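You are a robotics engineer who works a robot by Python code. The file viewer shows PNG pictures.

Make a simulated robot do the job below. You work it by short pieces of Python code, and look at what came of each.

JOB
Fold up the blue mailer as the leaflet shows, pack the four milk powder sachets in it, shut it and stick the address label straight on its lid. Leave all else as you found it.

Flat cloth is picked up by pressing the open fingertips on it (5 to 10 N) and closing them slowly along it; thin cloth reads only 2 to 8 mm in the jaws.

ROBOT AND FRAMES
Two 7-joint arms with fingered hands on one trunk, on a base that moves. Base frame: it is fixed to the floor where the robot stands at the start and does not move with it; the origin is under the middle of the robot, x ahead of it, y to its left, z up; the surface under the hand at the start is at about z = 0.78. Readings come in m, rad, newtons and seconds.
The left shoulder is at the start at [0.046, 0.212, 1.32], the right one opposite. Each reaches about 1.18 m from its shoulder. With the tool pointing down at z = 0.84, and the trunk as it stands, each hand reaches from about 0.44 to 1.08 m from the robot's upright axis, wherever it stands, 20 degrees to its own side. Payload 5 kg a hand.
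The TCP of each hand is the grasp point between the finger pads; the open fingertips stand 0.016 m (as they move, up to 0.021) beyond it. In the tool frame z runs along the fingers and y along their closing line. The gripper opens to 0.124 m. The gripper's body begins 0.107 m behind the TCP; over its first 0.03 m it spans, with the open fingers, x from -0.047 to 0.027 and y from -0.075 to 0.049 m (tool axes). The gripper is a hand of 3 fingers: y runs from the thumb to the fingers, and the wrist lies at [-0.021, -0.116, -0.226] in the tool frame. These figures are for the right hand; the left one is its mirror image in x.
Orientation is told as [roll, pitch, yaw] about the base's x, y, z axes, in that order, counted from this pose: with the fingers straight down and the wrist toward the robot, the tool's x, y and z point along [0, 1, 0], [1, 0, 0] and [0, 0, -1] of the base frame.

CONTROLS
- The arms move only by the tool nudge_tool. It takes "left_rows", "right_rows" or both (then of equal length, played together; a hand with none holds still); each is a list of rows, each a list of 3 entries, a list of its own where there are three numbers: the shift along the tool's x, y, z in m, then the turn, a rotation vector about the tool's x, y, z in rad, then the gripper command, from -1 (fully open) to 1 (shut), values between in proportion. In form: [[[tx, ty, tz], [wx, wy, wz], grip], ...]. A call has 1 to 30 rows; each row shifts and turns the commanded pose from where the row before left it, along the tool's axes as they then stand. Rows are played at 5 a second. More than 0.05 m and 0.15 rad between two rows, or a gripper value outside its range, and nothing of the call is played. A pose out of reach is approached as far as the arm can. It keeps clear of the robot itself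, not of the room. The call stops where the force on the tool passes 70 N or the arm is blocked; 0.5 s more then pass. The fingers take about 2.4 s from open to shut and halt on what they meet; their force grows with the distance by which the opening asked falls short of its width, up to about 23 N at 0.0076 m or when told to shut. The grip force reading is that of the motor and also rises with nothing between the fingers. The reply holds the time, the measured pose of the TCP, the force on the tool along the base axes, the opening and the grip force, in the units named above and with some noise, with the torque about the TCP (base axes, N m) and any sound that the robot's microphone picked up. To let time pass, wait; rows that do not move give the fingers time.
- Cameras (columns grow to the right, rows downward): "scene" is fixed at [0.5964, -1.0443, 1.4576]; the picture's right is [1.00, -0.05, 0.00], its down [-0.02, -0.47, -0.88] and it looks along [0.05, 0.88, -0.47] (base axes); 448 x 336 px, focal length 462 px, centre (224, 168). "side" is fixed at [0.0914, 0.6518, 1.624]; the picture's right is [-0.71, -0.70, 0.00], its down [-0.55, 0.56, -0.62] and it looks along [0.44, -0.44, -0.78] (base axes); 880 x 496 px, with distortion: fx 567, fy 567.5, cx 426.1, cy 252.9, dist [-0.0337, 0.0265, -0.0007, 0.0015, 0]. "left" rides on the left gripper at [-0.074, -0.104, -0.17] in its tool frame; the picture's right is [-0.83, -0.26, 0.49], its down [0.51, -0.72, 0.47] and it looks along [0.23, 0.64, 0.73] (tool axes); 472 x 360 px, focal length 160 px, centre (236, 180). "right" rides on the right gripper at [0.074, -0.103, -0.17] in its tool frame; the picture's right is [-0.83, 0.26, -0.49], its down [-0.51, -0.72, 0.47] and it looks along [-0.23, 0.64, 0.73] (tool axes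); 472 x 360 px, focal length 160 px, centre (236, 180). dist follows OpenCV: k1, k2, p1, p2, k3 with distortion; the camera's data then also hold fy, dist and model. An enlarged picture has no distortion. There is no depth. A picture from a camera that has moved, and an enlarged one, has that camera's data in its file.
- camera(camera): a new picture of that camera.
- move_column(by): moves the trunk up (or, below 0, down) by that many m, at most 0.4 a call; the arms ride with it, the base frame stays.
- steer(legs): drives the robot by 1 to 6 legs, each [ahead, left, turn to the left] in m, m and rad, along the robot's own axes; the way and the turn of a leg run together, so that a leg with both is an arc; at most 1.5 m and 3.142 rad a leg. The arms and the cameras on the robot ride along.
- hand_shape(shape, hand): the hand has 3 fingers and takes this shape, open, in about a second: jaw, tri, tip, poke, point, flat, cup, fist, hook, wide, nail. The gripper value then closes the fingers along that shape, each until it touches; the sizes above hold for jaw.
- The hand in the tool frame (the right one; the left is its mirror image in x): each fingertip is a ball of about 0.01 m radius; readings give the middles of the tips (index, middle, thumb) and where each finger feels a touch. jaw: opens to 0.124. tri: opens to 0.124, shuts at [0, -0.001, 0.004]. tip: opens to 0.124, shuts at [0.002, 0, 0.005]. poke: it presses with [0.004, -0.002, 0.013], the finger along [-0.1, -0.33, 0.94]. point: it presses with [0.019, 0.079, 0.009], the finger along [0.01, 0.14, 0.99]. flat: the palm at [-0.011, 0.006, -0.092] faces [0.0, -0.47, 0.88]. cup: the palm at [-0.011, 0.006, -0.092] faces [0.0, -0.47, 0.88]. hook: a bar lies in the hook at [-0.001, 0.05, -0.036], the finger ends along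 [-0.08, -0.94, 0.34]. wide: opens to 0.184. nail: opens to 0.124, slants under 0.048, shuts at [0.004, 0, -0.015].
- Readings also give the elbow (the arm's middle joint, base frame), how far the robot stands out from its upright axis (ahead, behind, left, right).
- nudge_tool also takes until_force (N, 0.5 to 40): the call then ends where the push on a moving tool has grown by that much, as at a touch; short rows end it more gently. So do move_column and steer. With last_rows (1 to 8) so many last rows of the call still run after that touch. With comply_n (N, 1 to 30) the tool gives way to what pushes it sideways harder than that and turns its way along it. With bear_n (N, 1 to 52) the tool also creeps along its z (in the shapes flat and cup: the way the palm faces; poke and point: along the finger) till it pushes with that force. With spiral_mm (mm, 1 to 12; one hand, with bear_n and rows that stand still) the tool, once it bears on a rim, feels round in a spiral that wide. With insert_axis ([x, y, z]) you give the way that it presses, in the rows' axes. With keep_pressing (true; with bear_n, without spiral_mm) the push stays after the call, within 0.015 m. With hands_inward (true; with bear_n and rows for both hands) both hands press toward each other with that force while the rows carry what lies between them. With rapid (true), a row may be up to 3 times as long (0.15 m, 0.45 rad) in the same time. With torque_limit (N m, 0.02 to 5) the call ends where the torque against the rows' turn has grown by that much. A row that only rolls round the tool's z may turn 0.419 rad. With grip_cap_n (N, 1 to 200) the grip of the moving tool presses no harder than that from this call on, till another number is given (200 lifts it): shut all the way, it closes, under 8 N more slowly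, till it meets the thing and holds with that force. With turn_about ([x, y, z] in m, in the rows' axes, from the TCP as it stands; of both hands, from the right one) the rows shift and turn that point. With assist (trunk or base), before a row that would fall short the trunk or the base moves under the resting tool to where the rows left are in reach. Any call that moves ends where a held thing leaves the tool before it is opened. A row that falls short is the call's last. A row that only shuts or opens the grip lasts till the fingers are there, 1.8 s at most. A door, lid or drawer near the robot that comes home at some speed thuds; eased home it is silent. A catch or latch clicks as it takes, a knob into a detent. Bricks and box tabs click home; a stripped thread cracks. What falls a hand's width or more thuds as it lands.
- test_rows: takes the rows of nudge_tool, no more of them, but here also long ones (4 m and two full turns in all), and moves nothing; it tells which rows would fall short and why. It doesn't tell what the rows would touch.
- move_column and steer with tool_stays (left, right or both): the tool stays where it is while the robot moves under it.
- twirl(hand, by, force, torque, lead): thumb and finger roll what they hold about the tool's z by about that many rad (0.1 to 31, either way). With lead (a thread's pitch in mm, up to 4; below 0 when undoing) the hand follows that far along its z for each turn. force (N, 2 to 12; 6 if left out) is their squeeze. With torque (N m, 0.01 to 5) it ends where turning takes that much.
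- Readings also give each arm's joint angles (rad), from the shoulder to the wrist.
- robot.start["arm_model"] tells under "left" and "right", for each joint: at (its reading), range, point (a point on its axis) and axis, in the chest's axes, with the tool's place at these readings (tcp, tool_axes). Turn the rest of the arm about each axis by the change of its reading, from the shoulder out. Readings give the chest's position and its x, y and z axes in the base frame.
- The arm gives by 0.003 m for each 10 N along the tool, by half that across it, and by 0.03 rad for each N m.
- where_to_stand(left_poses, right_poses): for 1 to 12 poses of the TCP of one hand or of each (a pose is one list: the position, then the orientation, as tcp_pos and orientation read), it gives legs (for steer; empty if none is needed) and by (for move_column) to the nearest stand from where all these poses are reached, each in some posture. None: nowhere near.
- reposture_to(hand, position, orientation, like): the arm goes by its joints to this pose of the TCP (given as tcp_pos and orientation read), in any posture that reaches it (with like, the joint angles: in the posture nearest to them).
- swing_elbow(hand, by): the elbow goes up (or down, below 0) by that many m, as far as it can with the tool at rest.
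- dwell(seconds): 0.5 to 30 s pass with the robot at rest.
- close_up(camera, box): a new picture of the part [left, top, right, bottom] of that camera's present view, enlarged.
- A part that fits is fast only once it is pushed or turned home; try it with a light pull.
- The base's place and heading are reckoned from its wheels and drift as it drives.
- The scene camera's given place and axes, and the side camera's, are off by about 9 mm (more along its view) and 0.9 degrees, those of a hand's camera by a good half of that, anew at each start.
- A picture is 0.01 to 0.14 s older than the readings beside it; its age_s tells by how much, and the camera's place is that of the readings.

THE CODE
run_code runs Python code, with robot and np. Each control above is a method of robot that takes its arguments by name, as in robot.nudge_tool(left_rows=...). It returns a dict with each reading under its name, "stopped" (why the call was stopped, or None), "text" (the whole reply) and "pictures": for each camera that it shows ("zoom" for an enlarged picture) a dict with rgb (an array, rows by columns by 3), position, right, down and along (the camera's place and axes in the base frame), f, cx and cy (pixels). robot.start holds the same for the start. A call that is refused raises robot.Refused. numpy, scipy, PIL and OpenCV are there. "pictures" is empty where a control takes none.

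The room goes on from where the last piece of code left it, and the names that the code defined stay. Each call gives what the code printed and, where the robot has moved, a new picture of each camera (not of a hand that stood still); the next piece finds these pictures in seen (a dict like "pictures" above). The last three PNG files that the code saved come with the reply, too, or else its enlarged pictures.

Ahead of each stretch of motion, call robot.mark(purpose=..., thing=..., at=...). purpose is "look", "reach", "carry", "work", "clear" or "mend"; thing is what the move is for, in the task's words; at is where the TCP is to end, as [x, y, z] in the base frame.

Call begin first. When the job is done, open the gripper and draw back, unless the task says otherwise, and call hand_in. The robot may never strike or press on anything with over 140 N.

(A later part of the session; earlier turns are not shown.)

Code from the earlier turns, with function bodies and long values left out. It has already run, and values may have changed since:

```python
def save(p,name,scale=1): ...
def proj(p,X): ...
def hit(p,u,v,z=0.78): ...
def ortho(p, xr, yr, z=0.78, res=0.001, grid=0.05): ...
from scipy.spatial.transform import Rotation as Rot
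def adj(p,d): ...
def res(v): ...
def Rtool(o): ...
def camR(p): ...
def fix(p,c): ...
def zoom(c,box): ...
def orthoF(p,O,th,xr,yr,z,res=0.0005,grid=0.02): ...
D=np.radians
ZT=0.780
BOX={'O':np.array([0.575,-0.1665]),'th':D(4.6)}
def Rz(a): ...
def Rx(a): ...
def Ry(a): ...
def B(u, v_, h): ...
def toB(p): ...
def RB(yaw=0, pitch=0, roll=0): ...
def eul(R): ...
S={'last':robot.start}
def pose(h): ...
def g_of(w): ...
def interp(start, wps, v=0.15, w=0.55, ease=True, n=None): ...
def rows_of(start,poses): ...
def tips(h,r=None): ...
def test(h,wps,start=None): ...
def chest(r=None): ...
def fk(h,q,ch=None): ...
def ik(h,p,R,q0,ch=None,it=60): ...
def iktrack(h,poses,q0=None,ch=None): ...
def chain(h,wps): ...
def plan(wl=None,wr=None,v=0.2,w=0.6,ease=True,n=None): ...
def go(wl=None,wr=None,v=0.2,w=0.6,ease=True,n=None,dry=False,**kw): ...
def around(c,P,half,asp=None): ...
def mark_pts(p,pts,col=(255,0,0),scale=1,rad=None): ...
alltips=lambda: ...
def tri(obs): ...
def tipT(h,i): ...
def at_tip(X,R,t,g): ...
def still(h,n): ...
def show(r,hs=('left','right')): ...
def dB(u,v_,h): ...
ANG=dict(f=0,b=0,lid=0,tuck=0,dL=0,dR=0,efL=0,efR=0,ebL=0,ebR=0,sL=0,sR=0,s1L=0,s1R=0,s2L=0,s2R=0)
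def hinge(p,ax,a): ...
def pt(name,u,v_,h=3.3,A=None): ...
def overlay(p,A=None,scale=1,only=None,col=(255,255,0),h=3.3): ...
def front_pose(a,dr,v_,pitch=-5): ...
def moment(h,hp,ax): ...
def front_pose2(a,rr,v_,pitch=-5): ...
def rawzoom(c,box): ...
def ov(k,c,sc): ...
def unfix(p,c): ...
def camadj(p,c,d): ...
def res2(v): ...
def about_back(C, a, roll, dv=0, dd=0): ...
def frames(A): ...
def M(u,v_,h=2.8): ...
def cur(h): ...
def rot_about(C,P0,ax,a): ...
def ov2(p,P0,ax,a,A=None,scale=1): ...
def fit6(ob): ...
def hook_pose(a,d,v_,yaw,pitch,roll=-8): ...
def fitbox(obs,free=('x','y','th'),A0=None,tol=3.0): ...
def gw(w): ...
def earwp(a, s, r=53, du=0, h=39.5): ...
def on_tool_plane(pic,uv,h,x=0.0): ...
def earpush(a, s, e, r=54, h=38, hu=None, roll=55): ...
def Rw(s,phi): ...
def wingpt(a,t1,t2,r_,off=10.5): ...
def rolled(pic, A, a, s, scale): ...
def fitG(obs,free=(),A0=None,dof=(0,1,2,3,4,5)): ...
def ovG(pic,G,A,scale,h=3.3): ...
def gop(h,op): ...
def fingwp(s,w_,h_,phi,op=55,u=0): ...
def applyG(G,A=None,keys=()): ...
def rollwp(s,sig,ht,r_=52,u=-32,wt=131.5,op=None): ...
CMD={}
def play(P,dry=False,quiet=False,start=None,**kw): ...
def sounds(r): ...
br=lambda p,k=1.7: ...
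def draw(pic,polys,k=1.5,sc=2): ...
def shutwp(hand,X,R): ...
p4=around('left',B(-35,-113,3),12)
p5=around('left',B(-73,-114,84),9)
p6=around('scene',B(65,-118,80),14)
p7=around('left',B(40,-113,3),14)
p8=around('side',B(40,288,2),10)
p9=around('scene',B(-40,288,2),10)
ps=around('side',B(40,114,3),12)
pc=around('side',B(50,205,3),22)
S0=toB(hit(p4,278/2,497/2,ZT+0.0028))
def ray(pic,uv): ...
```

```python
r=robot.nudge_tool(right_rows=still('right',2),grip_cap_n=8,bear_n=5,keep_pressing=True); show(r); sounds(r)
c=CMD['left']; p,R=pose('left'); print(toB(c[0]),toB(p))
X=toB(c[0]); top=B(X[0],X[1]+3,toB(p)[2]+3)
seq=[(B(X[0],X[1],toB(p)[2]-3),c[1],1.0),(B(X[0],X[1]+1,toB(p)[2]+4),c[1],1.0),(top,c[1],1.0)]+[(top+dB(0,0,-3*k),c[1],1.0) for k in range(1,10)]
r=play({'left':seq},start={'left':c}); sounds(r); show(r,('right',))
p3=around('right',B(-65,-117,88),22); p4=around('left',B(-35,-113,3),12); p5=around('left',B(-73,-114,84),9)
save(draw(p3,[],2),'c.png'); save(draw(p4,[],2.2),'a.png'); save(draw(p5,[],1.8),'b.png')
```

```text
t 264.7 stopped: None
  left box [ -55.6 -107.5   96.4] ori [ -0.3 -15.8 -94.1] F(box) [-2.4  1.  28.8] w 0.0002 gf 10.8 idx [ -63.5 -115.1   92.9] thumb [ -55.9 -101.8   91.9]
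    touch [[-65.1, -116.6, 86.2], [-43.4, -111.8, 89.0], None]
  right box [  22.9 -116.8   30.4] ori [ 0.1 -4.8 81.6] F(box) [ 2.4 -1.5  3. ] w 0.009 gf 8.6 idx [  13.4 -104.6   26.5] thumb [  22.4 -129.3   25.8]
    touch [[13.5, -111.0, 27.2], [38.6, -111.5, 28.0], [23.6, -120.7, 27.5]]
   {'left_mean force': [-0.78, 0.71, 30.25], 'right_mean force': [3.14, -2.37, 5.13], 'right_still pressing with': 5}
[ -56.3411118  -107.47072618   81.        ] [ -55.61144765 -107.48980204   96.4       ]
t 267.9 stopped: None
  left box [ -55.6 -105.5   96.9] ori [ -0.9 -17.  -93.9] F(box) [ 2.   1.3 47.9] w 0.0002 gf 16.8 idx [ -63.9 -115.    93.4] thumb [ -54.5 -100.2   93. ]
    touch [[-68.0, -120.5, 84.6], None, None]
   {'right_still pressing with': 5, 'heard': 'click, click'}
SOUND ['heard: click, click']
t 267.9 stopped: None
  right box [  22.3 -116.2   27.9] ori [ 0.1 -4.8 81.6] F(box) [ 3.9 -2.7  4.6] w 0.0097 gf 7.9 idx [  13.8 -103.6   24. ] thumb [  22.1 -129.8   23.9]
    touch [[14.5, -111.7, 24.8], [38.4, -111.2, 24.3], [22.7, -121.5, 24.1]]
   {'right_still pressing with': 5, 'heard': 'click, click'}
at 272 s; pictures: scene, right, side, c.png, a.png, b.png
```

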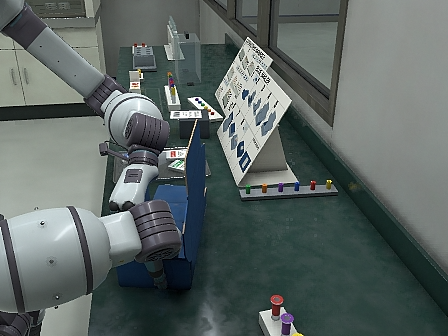

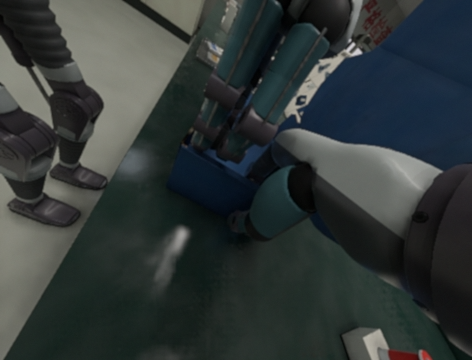

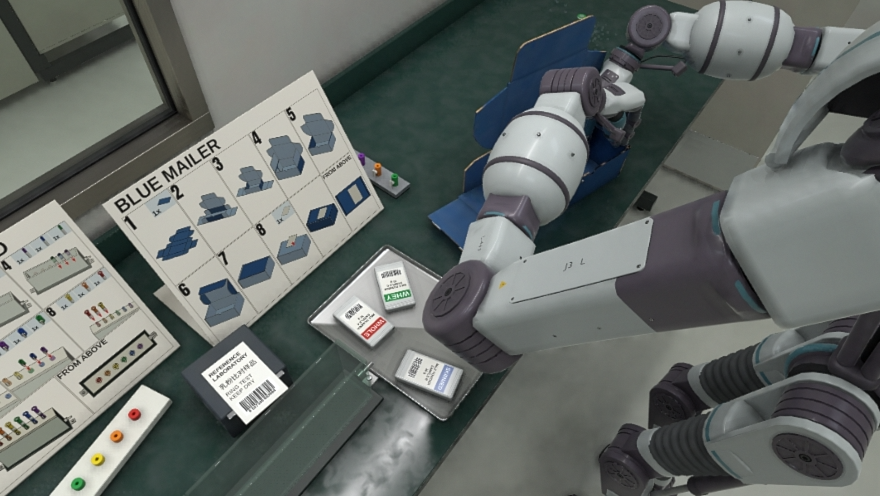

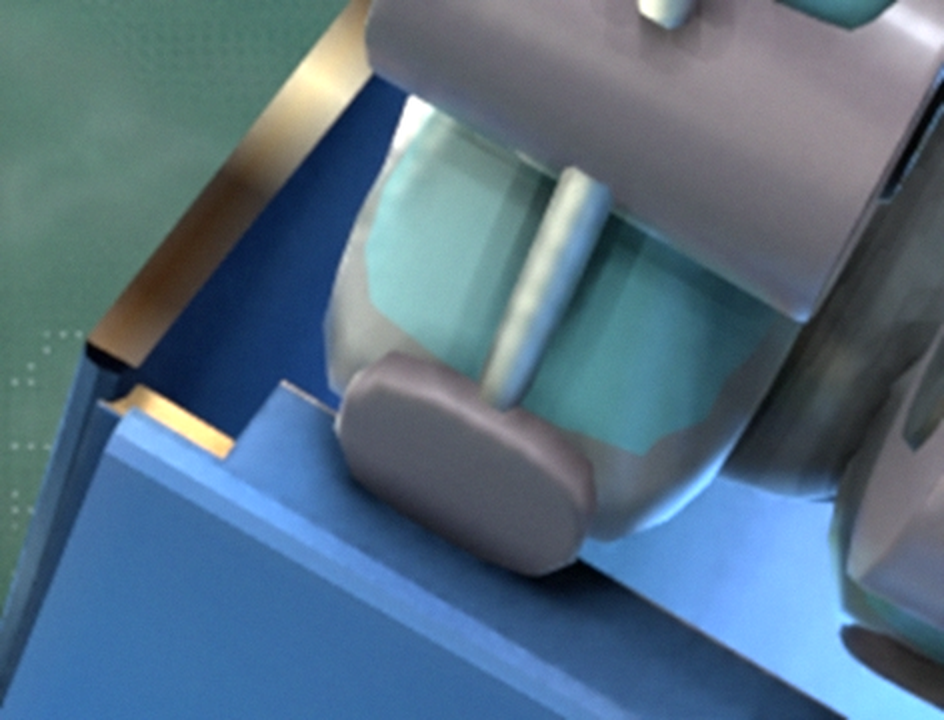

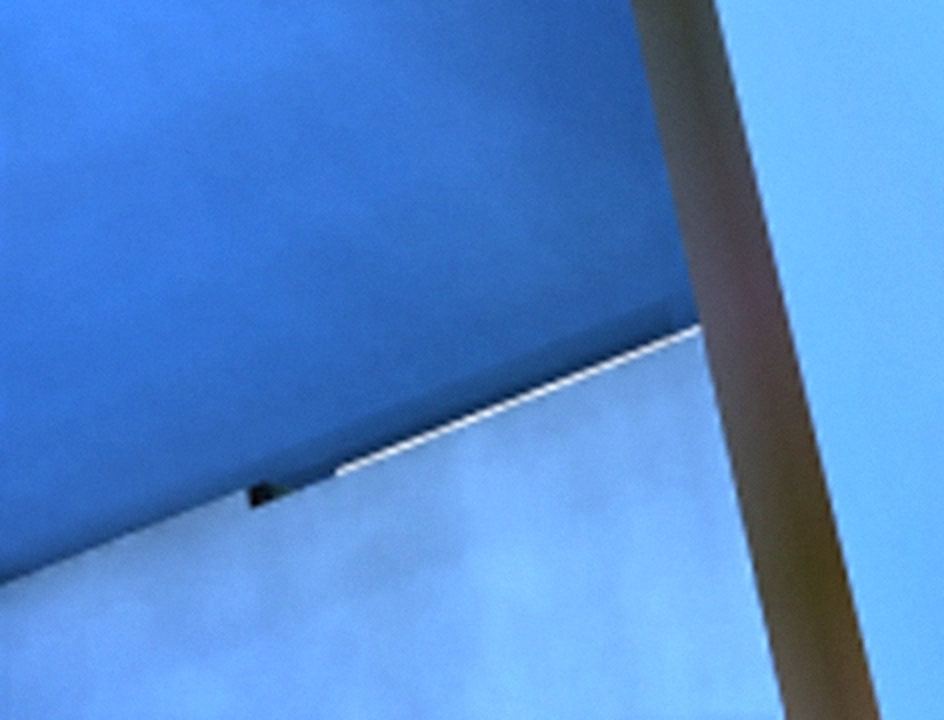

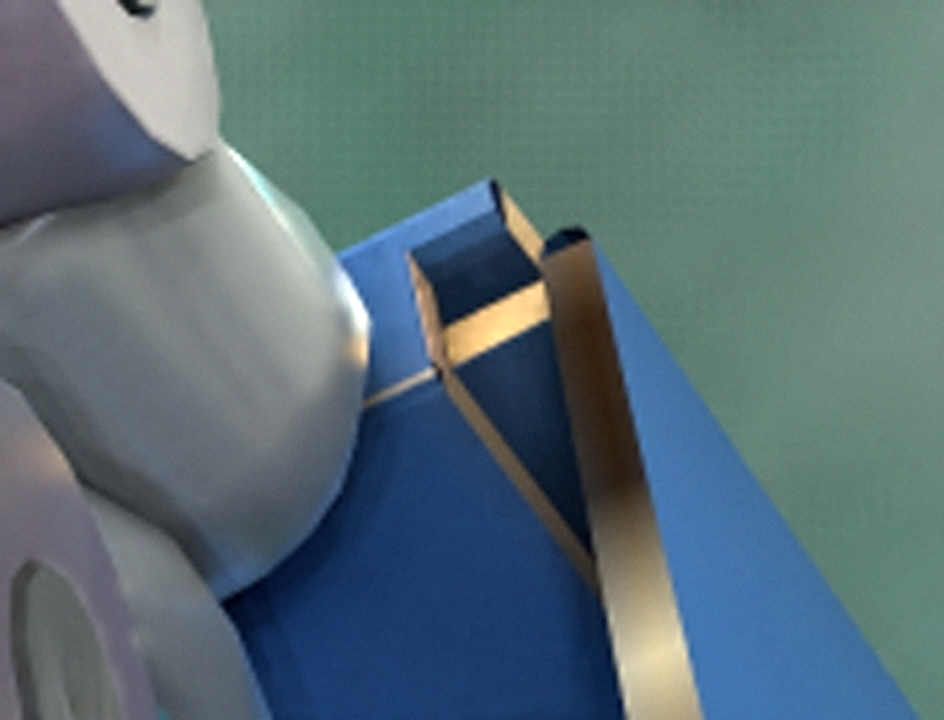

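```python
ANG.update(sR=90,s1R=90,s2R=90,f=86.5,b=86,lid=3)
ps=zoom('side',[340,130,440,210])
cl=CMD['left']; cr=cur('right')
RS=RB(0,0,-55)
robot.mark(purpose="reach", thing="the mailer's front left ear", at=B(-135,178,38).tolist())
PL=interp(cl,[(B(-56,-104,108),cl[1],1.0),(B(-55,-70,130),RB(-80,-15,0),1.0)],n=5)
pr=pose('right')[0]; X=toB(pr); dn=(B(X[0],X[1],17),Rw(-1,2),1.0)
PR=interp(cr,[dn],n=5)
r=play({'left':PL,'right':PR},start={'left':cl,'right':cr}); sounds(r)
if not r['stopped']:
    piv=toB(pose('right')[0]); cr=cur('right'); cr=(cr[0]+dB(0,0,0.5),cr[1],1.0)
    th0=BOX['th']; O0=BOX['O'].copy(); dyaw=8.0
    tgt=rot_about(cr,piv,(0,0,1),dyaw)
    PR=[cr]*2+interp(cr,[tgt],n=8)
    Pv=B(*piv)[:2]; BOX['O']=Pv+Rz(D(dyaw))[:2,:2]@(O0-Pv); BOX['th']=th0+D(dyaw); print(BOX)
    RS=RB(0,0,-55)
    PL=interp(CMD['left'],[(B(-85,70,140),RB(-45,-12,-28),1.0),(B(-132,175,105),RB(-8,0,-52),1.0),(B(-138,182,60),RS,1.0)],0.2,0.6)
    PR+=[PR[-1]]*(len(PL)-len(PR))
    r=play({'left':PL,'right':PR},start={'left':CMD['left']},grip_cap_n=200); sounds(r)
if not r['stopped']:
    r=robot.nudge_tool(right_rows=still('right',4),bear_n=25,keep_pressing=True); show(r); print(r['left_elbow'])
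p1=zoom('scene',[90,130,323,305]); p2=zoom('side',[420,20,680,280]); p4=zoom('left',[100,110,400,350])
save(overlay(p1,{},2),'a.png'); save(overlay(p2,{},1.3),'b.png'); save(overlay(p4,{},2),'c.png')
```

```text
t 276.6 stopped: None
  left box [-54.2 -68.4 130.3] ori [  0.2 -14.9 -88.2] F(box) [ 0.4 -0.6 -0.3] w 0.0002 gf 22.9 idx [-62.  -78.5 127.5] thumb [-53.6 -65.8 126.7]
  right box [  24.6 -116.7   20. ] ori [-0.1 -2.4 81.8] F(box) [0.7 0.1 7.1] w 0.0099 gf 7.8 idx [  16.  -104.3   15.6] thumb [  23.4 -130.2   16.3]
    touch [[17.0, -112.4, 16.5], [41.9, -111.6, 16.8], [23.9, -121.7, 16.8]]
{'O': array([ 0.4877456, -0.154549 ]), 'th': np.float64(-0.0030458260695233053)}
t 281.0 stopped: None
  left box [-137.6  183.4   58.8] ori [-54.9   0.2  -0.2] F(box) [ 0.3  0.3 -0.5] w 0.0002 gf 23.1 idx [-130.5  174.8   62.6] thumb [-141.8  183.2   55.1]
  right box [  24.  -115.9   18.1] ori [ 0.2 -2.2 89.7] F(box) [-0.9 -1.4  9.5] w 0.0073 gf 23.4 idx [  14.6 -103.7   14.6] thumb [  21.2 -128.1   14.4]
    touch [[13.6, -110.4, 14.6], [39.4, -111.1, 15.1], [23.2, -120.0, 14.8]]
t 282.6 stopped: None
  left box [-139.   182.6   58.8] ori [-54.8   0.2  -0.2] F(box) [-0.1 -0.1 -0.5] w 0.0002 gf 22.6 idx [-132.3  173.    63.6] thumb [-141.9  181.1   56.6]
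  right box [  23.1 -116.7   18.6] ori [ 0.1 -2.3 89.6] F(box) [-0.7 -1.8 25.6] w 0.0081 gf 22.9 idx [  13.8 -104.5   15.1] thumb [  20.2 -128.9   14.9]
    touch [[12.8, -110.0, 14.3], [38.4, -112.6, 16.3], [22.3, -120.1, 15.4]]
   {'left_mean force': [0.13, 0.09, 0.23], 'right_mean force': [-0.64, -1.46, 21.68], 'right_still pressing with': 25}
[-0.11, 0.496, 1.0027]
at 285 s; pictures: scene, right, left, side, a.png, b.png, c.png
```

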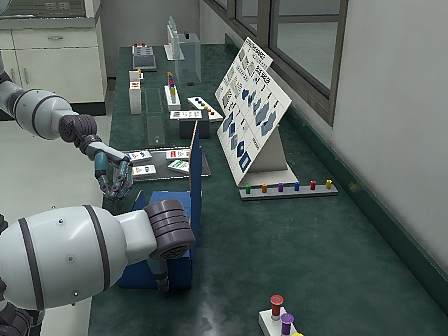

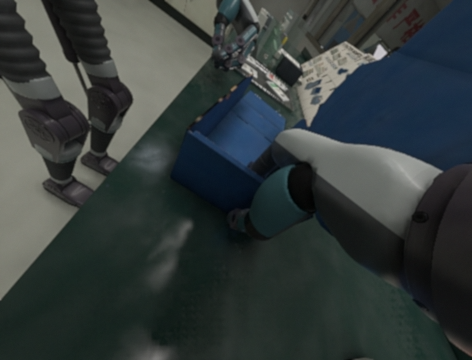

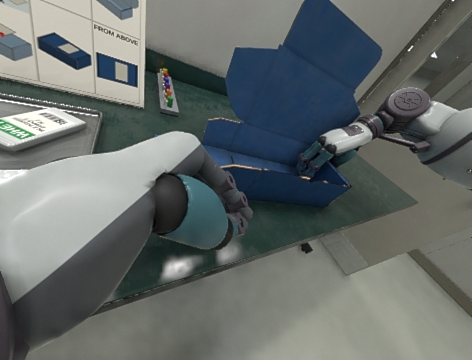

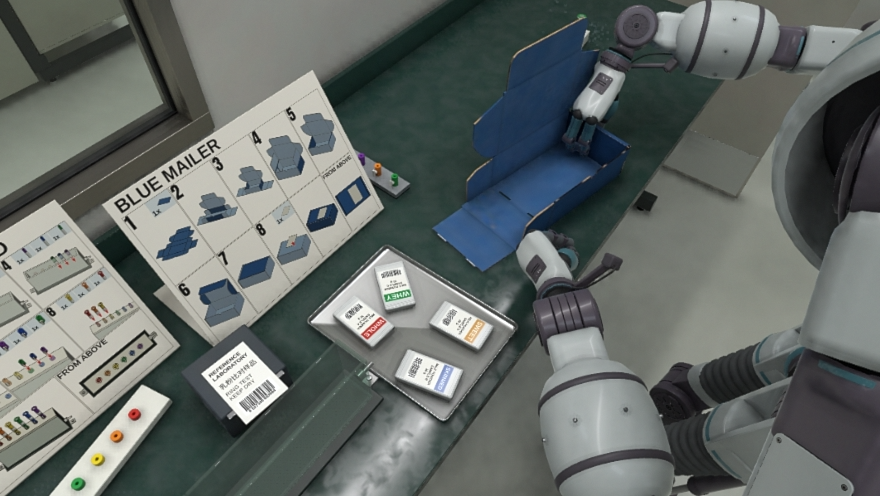

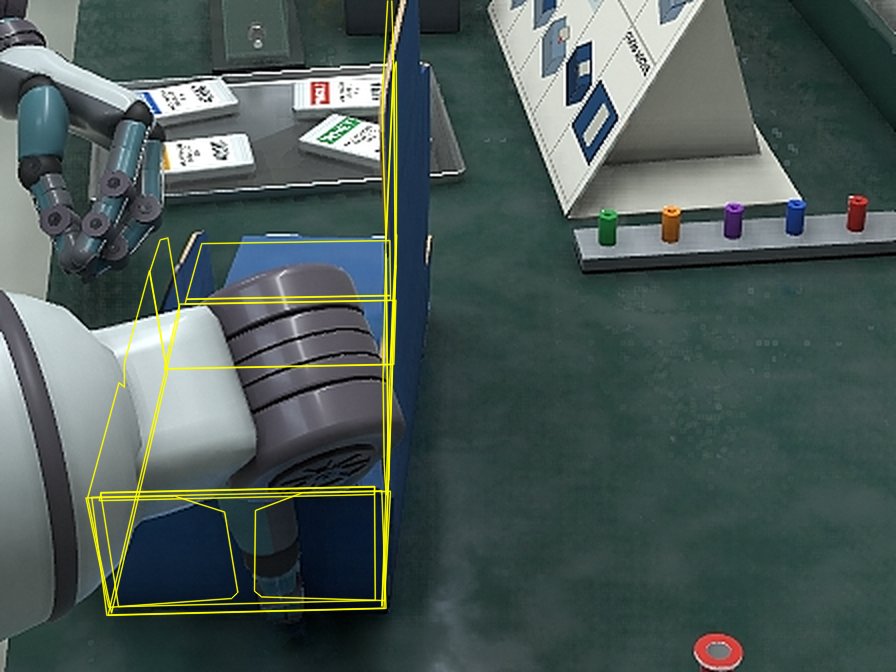

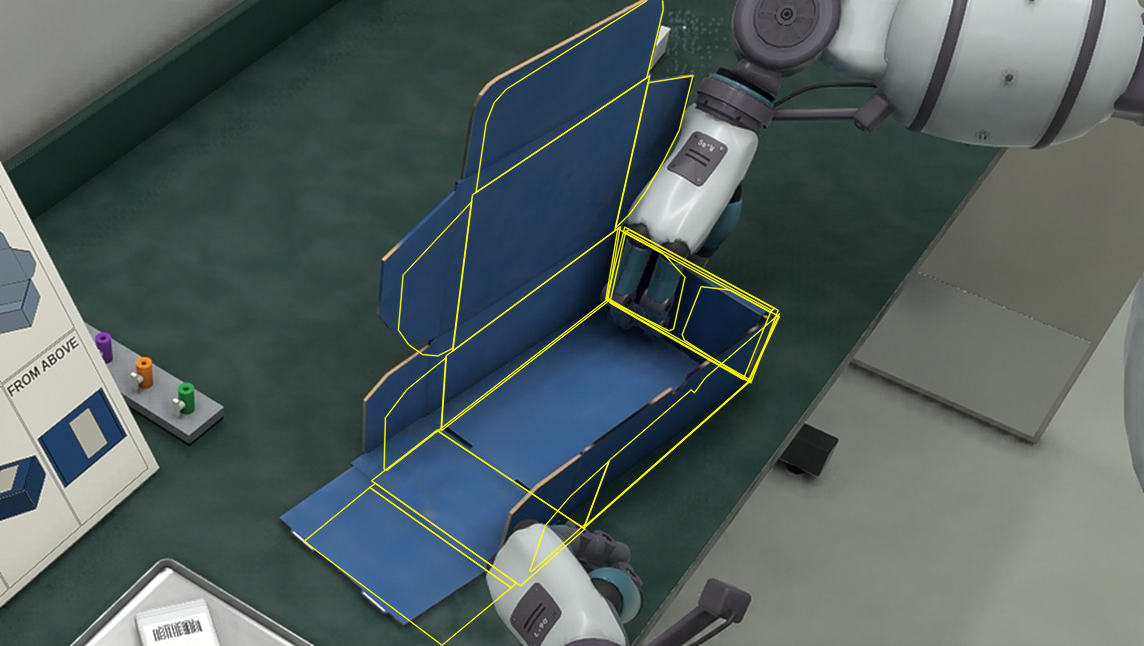

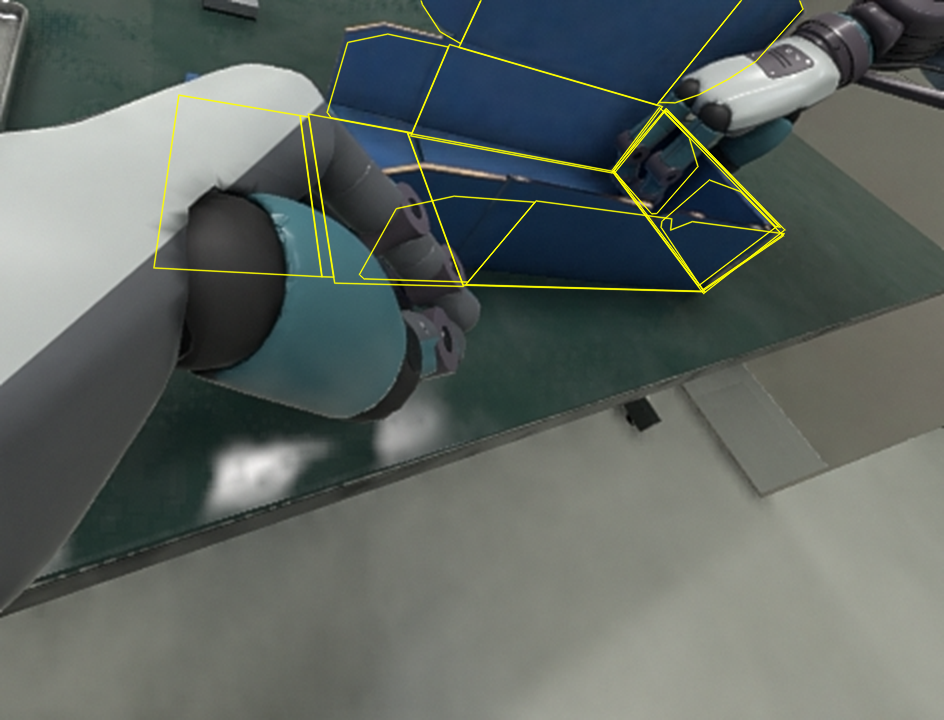

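```python
obs=[(p2,1.3,'s2L',M(71,287),(279,518)),(p2,1.3,'s2L',M(-71,287),(404,623)),(p2,1.3,'floor',M(40,114),(459,438)),(p2,1.3,'ebL',M(139,189,1.6),(365,400)),(p2,1.3,'efL',M(-139,189,1.6),(510,512)),(p2,1.3,'dL',M(274,181,1.6),(383,260)),(p2,1.3,'b',M(156,117,1.6),(426,343)),(p2,1.3,'f',M(-156,117,1.6),(582,450)),(p2,1.3,'f',M(-156,-117,1.6),(775,313)),(p2,1.3,'dR',M(274,-181,1.6),(693,76)),
(p1,2,'floor',M(77,-121.5,0.5),(385,612)),(p1,2,'efL',M(-139,189,1.6),(194,233)),(p1,2,'s2L',M(-71,287),(244,237)),(p1,2,'ebL',M(139,189,1.6),(429,238)),(p4,2,'ebL',M(139,189,1.6),(347,30))]
G,A=fitG(obs,('f','b','lid'),dof=(0,1,5))
applyG(G,A,('f','b','lid')); print(BOX); show(S['last'])
for n,uv,z in (('rack c1',(190,435),0.01),('rack c2',(223,407),0.01),('tray corner',(165,560),0.015)): X=hit(p2,uv[0]/1.3,uv[1]/1.3,ZT+z); print(n,X.round(3),toB(X).round())
X=tri([(p2,np.array((186,387))/1.3),(p1,np.array((608,213))/2)]); print('green top',X, toB(X[0] if isinstance(X,tuple) else X).round())
save(overlay(p2,{},1.3),'b.png')
```

```text
pose [10.2  2.5  0.   0.   0.  -4.1] {'f': 88.3, 'b': 86.9, 'lid': 2.5} rms 2.16 max 6.7 11
{'O': array([ 0.49794627, -0.15206345]), 'th': np.float64(-0.07393598769504671)}
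t 282.6 stopped: None
  left box [-161.6  169.1   58.8] ori [-54.8   0.2  -0.2] F(box) [-0.1 -0.1 -0.5] w 0.0002 gf 22.6 idx [-154.2  159.9   63.6] thumb [-164.4  167.4   56.6]
  right box [  21.3 -118.    18.6] ori [ 0.1 -2.3 89.6] F(box) [-0.6 -1.8 25.6] w 0.0081 gf 22.9 idx [  11.1 -106.5   15.1] thumb [  19.3 -130.4   14.9]
    touch [[10.6, -112.1, 14.3], [36.3, -112.8, 16.3], [20.8, -121.5, 15.4]]
   {'left_mean force': [0.13, 0.09, 0.23], 'right_mean force': [-0.64, -1.46, 21.68], 'right_still pressing with': 25}
Traceback (most recent call last):
  File "code122", line 5, in <module>
    for n,uv,z in (('rack c1',(190,435),0.01),('rack c2',(223,407),0.01),('tray corner',(165,560),0.015)): X=hit(p2,uv[0]/1.3,uv[1]/1.3,ZT+z); print(n,X.round(3),toB(X).round())
                                                                                                             ~~~^^^^^^^^^^^^^^^^^^^^^^^^^^^^^
  File "code3", line 17, in hit
    d=ray(p,u,v); t=(z-p['position'][2])/d[2]; return p['position']+t*d
TypeError: ray() takes 2 positional arguments but 3 were given
at 285 s; pictures: none, as the robot has not moved
```

```python
import linecache
src=''.join(linecache.getlines('code3'))
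import ast
for nd in ast.parse(src).body:
    if isinstance(nd,ast.FunctionDef) and nd.name=='ray': s_=ast.get_source_segment(src,nd); print(s_); exec(s_,globals())
for n,uv,z in (('rack c1',(190,435),0.01),('rack c2',(223,407),0.01),('tray corner',(165,560),0.015)): X=hit(p2,uv[0]/1.3,uv[1]/1.3,ZT+z); print(n,X.round(3),toB(X).round())
X=tri([(p2,np.array((186,387))/1.3),(p1,np.array((608,213))/2)]); print('green top',X, toB(X[0] if isinstance(X,tuple) else X).round())
save(overlay(p2,{},1.3),'b.png'); save(overlay(p1,{},2),'a.png')
```

```text
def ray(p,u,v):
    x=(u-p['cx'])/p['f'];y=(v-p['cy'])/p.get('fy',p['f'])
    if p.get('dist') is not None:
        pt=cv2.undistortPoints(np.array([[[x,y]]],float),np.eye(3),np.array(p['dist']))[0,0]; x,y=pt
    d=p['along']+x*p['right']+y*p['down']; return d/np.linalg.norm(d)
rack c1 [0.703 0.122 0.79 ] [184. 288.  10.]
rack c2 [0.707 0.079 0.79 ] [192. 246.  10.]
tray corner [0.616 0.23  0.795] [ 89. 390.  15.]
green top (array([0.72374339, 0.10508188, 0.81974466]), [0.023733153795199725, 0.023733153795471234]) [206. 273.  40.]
at 285 s; pictures: b.png, a.png
```

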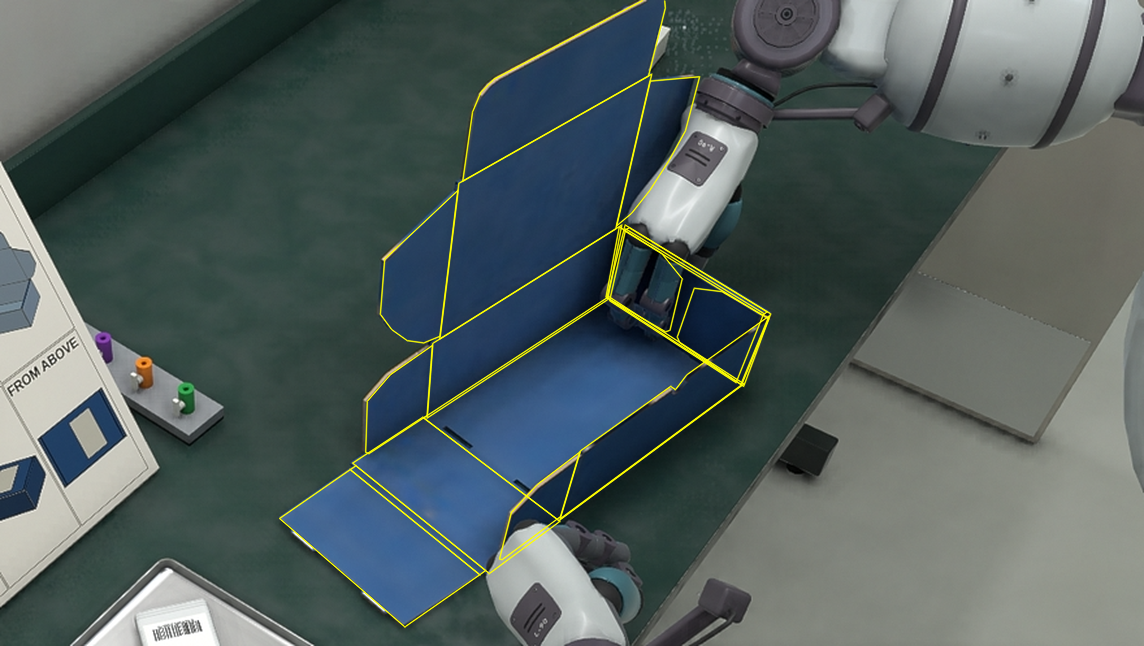

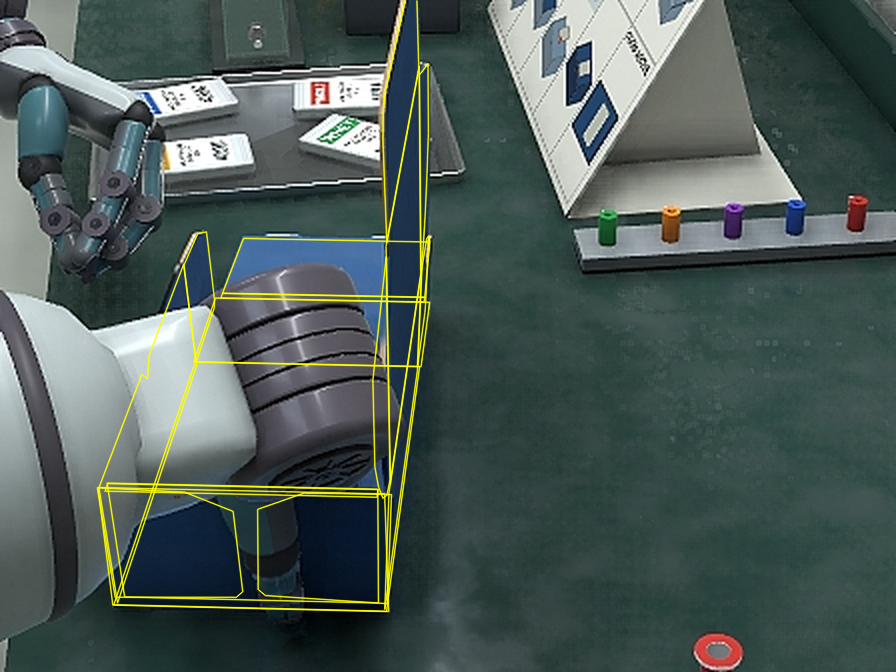

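```python
RS=RB(0,0,-55)
Wf=[earpush(a,1,-1,r=r_,hu=hu) for a,r_,hu in((48,57,77.5),(70,55,77.5),(90,54,79),(108,53,80),(126,52,80.5))]
print([toB(w[0]).round() for w in Wf])
robot.mark(purpose="work", thing="the mailer's front left ear", at=Wf[-1][0].tolist())
W=[(B(-128,178,42),RS,1),(B(-90,177,38),RS,1)]
r=go(W+Wf,v=0.085); sounds(r); show(r,('right',))
p1=zoom('scene',[90,130,323,305]); p2=zoom('side',[420,120,640,280]); p3=zoom('right',[170,50,330,200]); p4=zoom('left',[150,110,370,300])
A={'efL':131}
save(overlay(p3,A,2),'a.png'); save(overlay(p2,A,1.3),'b.png'); save(overlay(p4,A,2),'c.png')
```

```text
[array([-47., 172.,  38.]), array([-34., 155.,  38.]), array([-30., 136.,  38.]), array([-31., 120.,  38.]), array([-26.,  97.,  38.])]
t 289.6 stopped: None
  left box [-24.   97.9  40.3] ori [-55.1  -0.3  -4.1] F(box) [ 0.2  1.5 -0.1] w 0.0002 gf 23.1 idx [-17.9  89.1  44.3] thumb [-27.5  97.6  37.1]
   {'right_still pressing with': 25}
t 289.6 stopped: None
  right box [  21.4 -118.    18.6] ori [ 0.2 -2.3 89.6] F(box) [-1.2 -1.6 23.6] w 0.0081 gf 22.7 idx [  11.2 -106.5   15.1] thumb [  19.4 -130.4   14.9]
    touch [[10.6, -112.5, 14.5], [35.5, -113.1, 16.3], [20.9, -121.5, 15.4]]
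   {'right_still pressing with': 25}
at 293 s; pictures: scene, left, side, a.png, b.png, c.png
```

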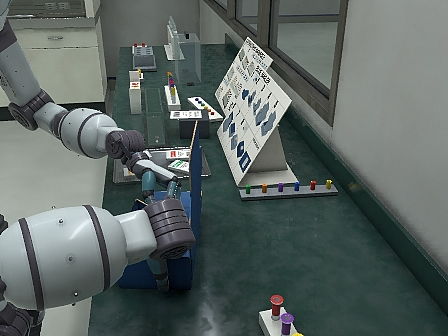

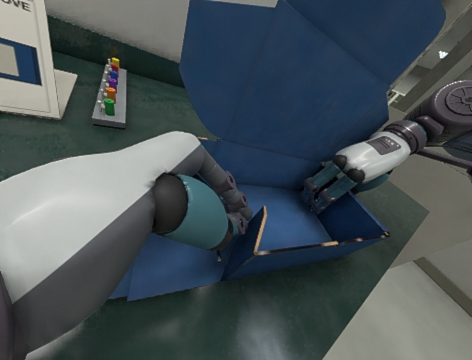

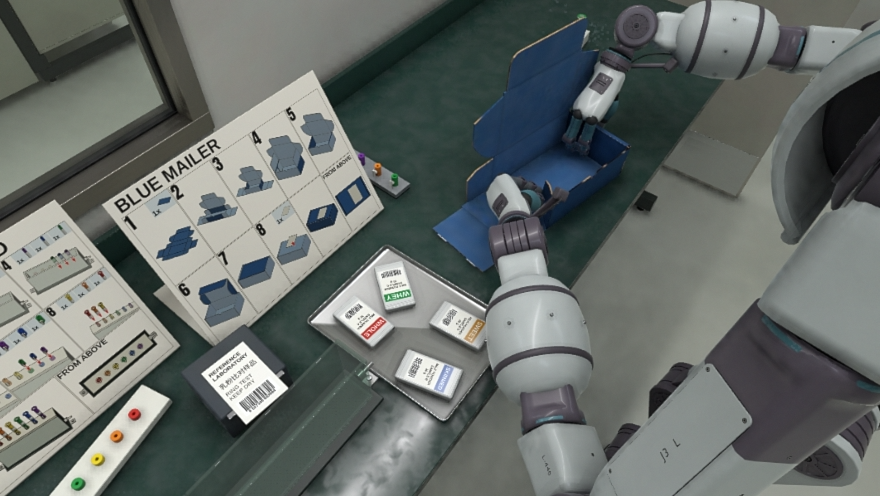

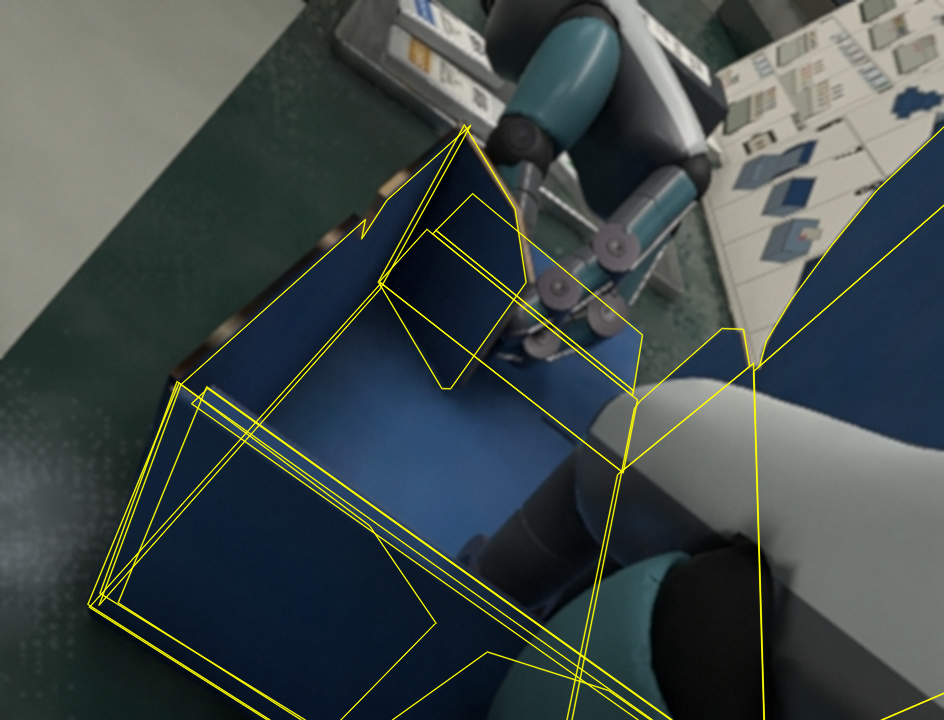

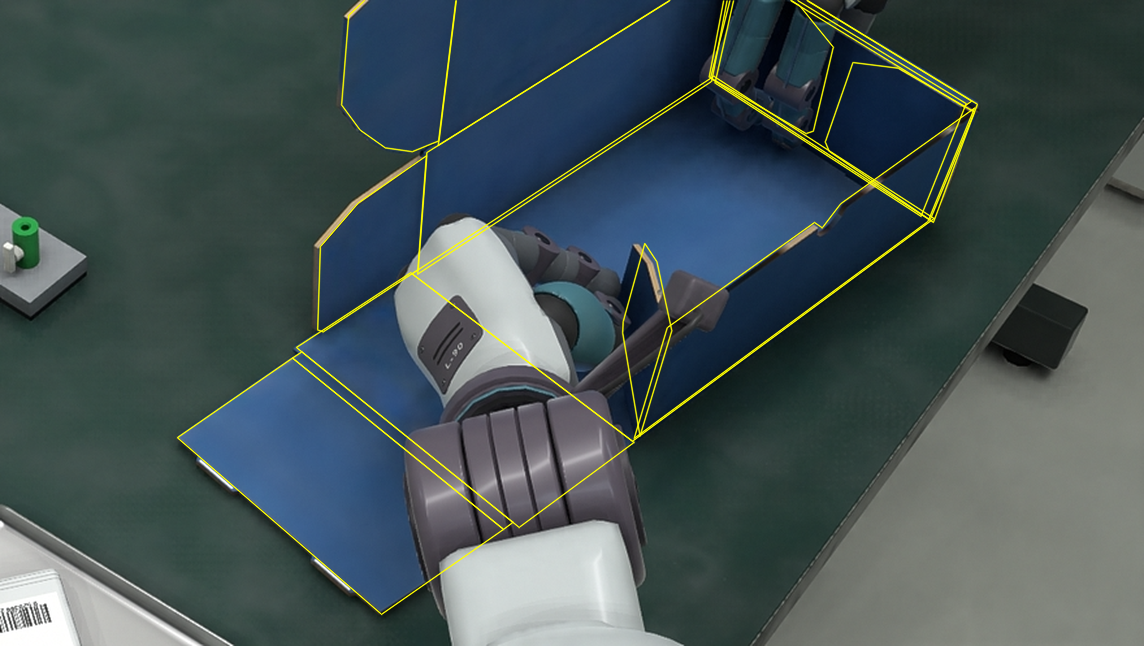

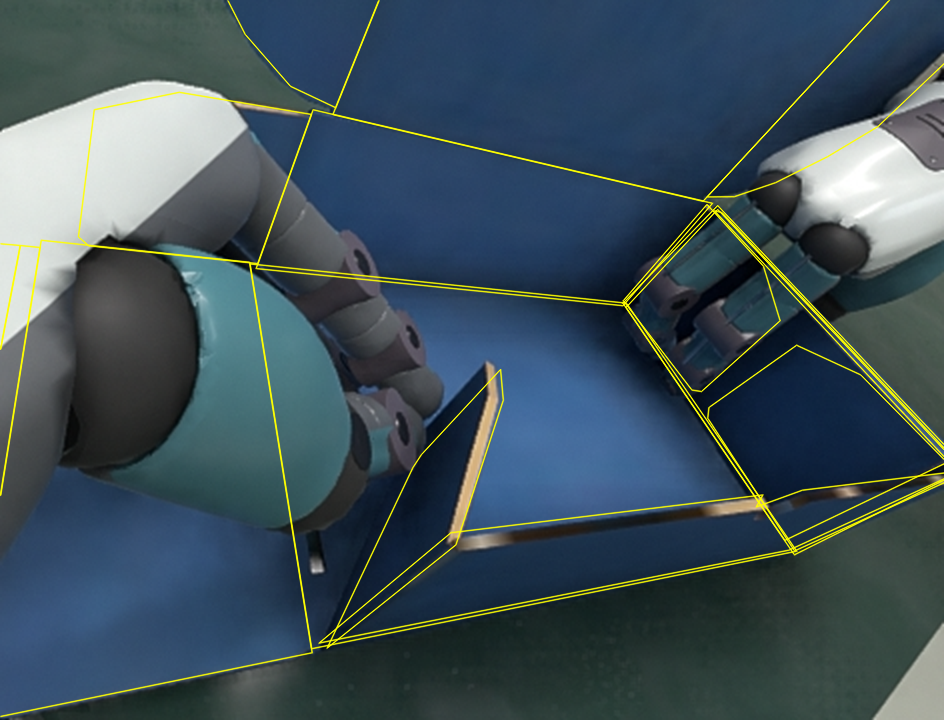

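```python
Wb=[earpush(a,1,1,r=r_,hu=hu) for a,r_,hu in((30,57,77),(50,56,77),(70,55,77.5),(90,54,78.5),(110,53,80),(129,52,80.5))]
print([toB(w[0]).round() for w in Wb])
c=cur('left'); ex=(c[0]+dB(-3,-3,0),c[1],1.0)
robot.mark(purpose="work", thing="the mailer's back left ear", at=Wb[-1][0].tolist())
W=[(B(-18,140,39),RS,1),(B(15,200,39),RS,1),(B(70,220,40),RS,1),(B(108,208,40),RS,1),(B(113,182,38),RS,1),(B(90,176,38),RS,1)]
P={'left':[ex,ex]+interp(ex,W+Wb,0.10,0.6)}; print(len(P['left']))
r=play(P); sounds(r); show(r,('right',))
p2=zoom('side',[420,120,640,280]); p3=zoom('right',[170,50,330,200]); p4=zoom('left',[150,110,370,300])
A={'efL':86,'ebL':131}
save(overlay(p3,A,2),'a.png'); save(overlay(p2,A,1.3),'b.png'); save(overlay(p4,A,2),'c.png')
```

```text
[array([ 63., 174.,  38.]), array([ 47., 163.,  38.]), array([ 25., 155.,  38.]), array([ 20., 136.,  38.]), array([ 22., 118.,  38.]), array([ 29., 101.,  38.])]
24
t 298.8 stopped: None
  left box [ 27.9 100.4  37.3] ori [-55.1  -0.1  -4.4] F(box) [-0.6  2.4  0.6] w 0.0002 gf 22.5 idx [34.  91.6 41.3] thumb [ 24.4 100.2  34.1]
   {'right_still pressing with': 25}
t 298.8 stopped: None
  right box [  21.4 -117.7   18.4] ori [ 0.2 -2.3 89.6] F(box) [ 1.7 -4.2 25.9] w 0.0081 gf 23.1 idx [  11.2 -106.2   14.9] thumb [  19.4 -130.1   14.7]
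    touch [[10.5, -111.5, 11.9], [36.4, -113.0, 15.6], [20.4, -122.6, 15.6]]
   {'right_still pressing with': 25}
at 301 s; pictures: scene, left, side, a.png, b.png, c.png
```

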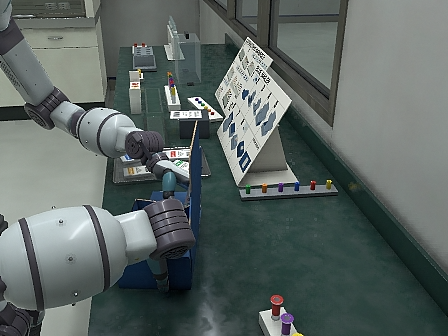

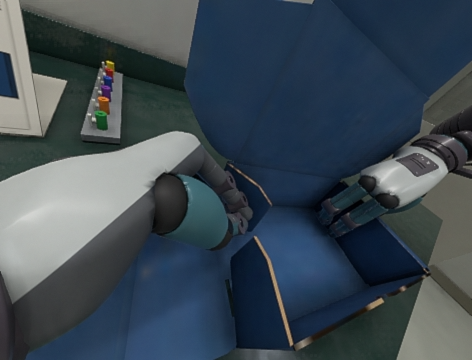

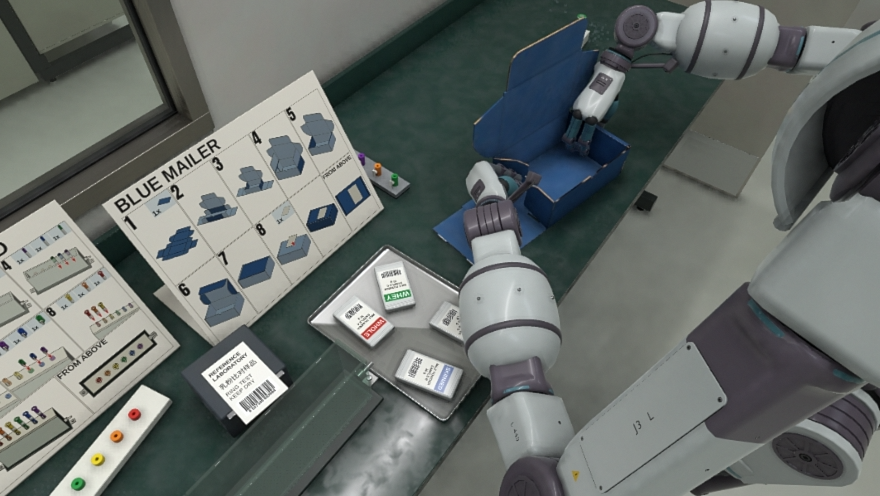

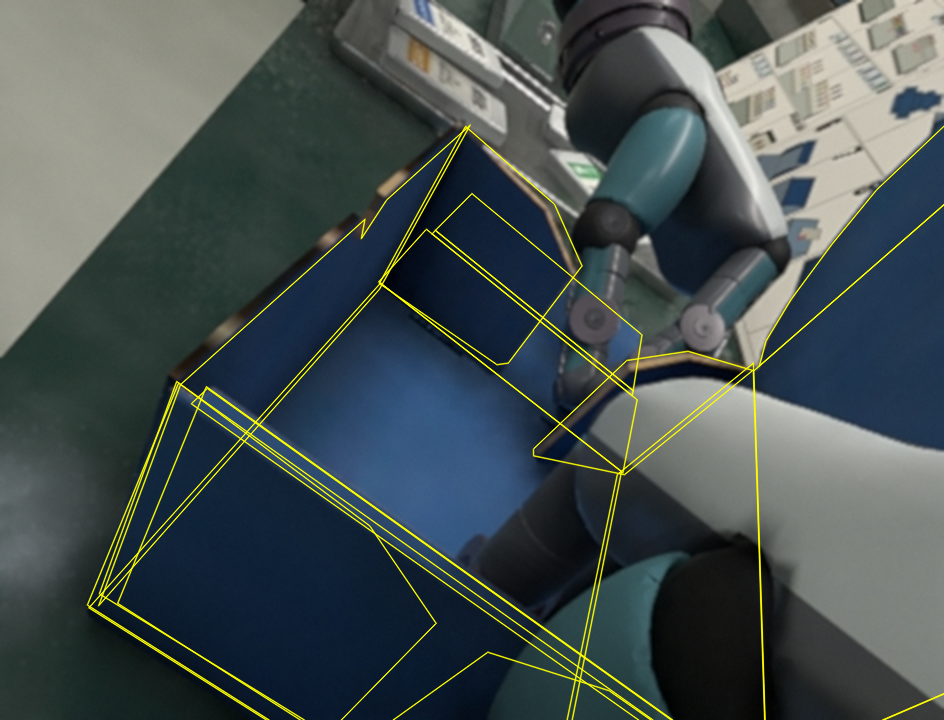

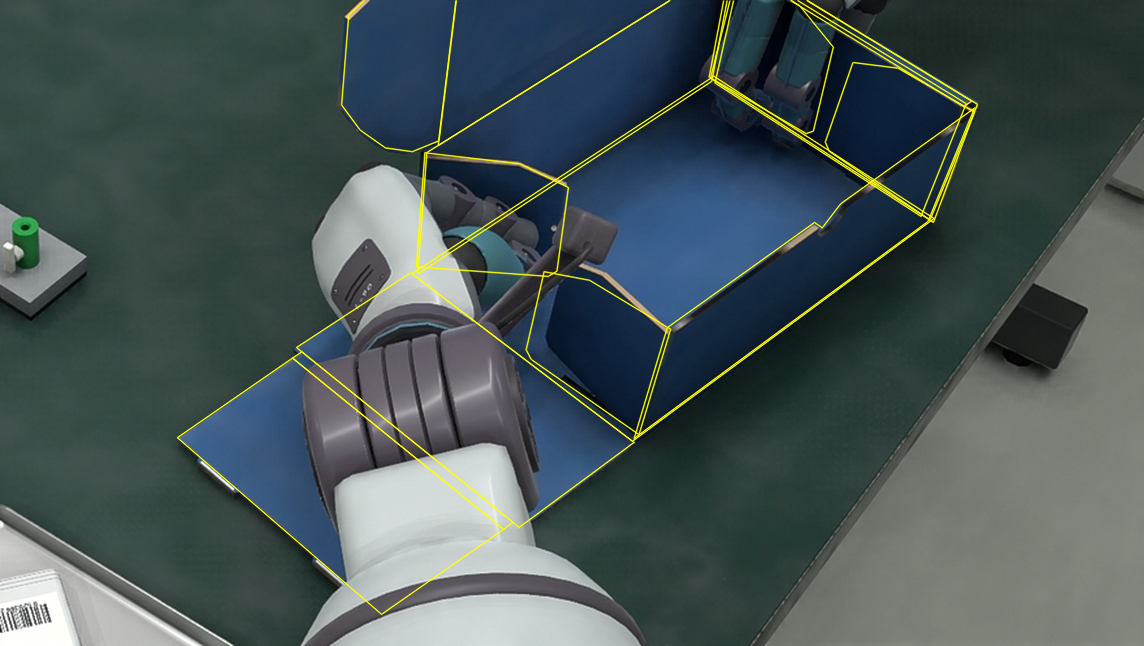

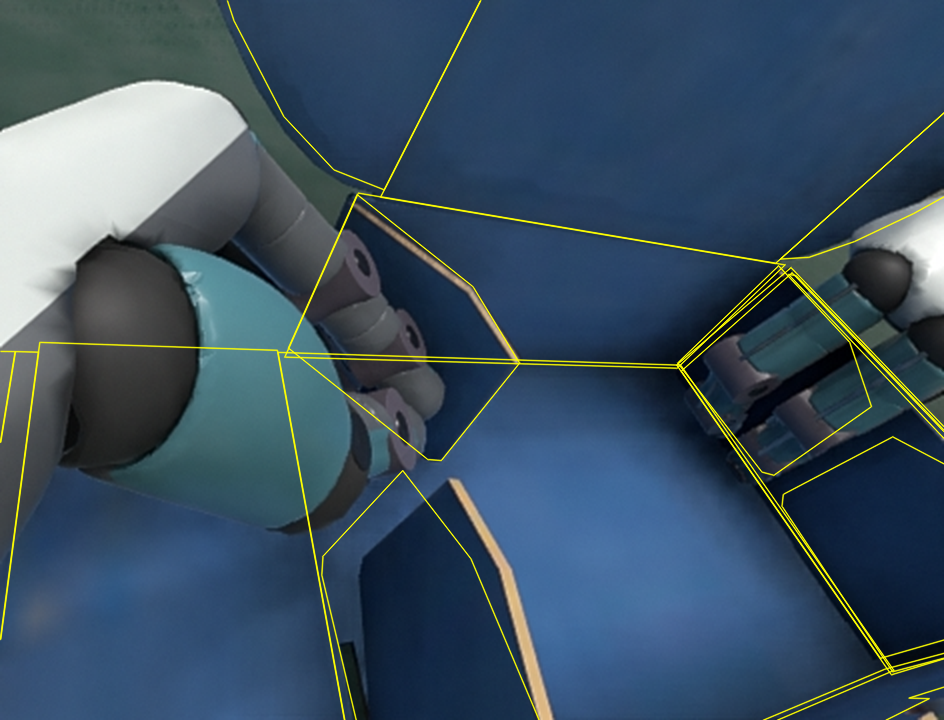

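```python
ANG.update(efL=95,ebL=88)
pre=fingwp(1,306,90,45,42,-25)
mid=(B(5,215,60),(Rot.from_matrix(RS)*Rot.from_rotvec([0,0,0.55])).as_matrix(),0.75)
PL=interp(cur('left'),[(B(18,140,42),RS,1),mid,pre],0.17,0.62)
cr=cur('right'); HR0=(pose('right')[0].copy(),cr[1].copy(),1.0)
roll=[(lambda x:(x[0]+dB(0,0,2*a/22),x[1],1.0))(rot_about(HR0,(0,-121.8,0),(1,0,0),a)) for a in (0.5,3,7,11,15,19,21.5,22)]
P={'left':PL+[PL[-1]]*6,'right':[cr]*(len(PL)-2)+roll}
play(P,dry=True)
for q,e in iktrack('left',P['left'])[::4]: print(np.round(q,2),round(e,4))
print(pre[0], pre[0]+pre[1]@np.array([0.021,-0.116,-0.226]), pre[0]+pre[1]@np.array([-0.074,-0.104,-0.17]))
pg=zoom('side',[260,300,460,496]); save(pg,'a.png',1.2)
```

```text
rows 23 ['every row is in reach']
[ 0.29  0.55 -0.67  1.88  0.81 -0.53  0.81] 0.0002
[ 0.47  0.85 -0.94  1.84  1.87 -0.18 -0.23] 0.0
[ 0.25  0.71 -0.49  1.72  2.15 -0.73 -0.98] 0.0
[ 0.3   0.71 -0.41  1.61  2.21 -1.1  -1.39] 0.0
[ 0.35  0.73 -0.4   1.55  2.19 -1.34 -1.66] 0.0001
[ 0.35  0.73 -0.4   1.55  2.19 -1.34 -1.66] 0.0001
[0.49418166 0.18022474 0.85196878] [0.53298798 0.41984333 0.92975052] [0.43469568 0.37890896 0.89863782]
at 304 s; pictures: scene, side, a.png
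```

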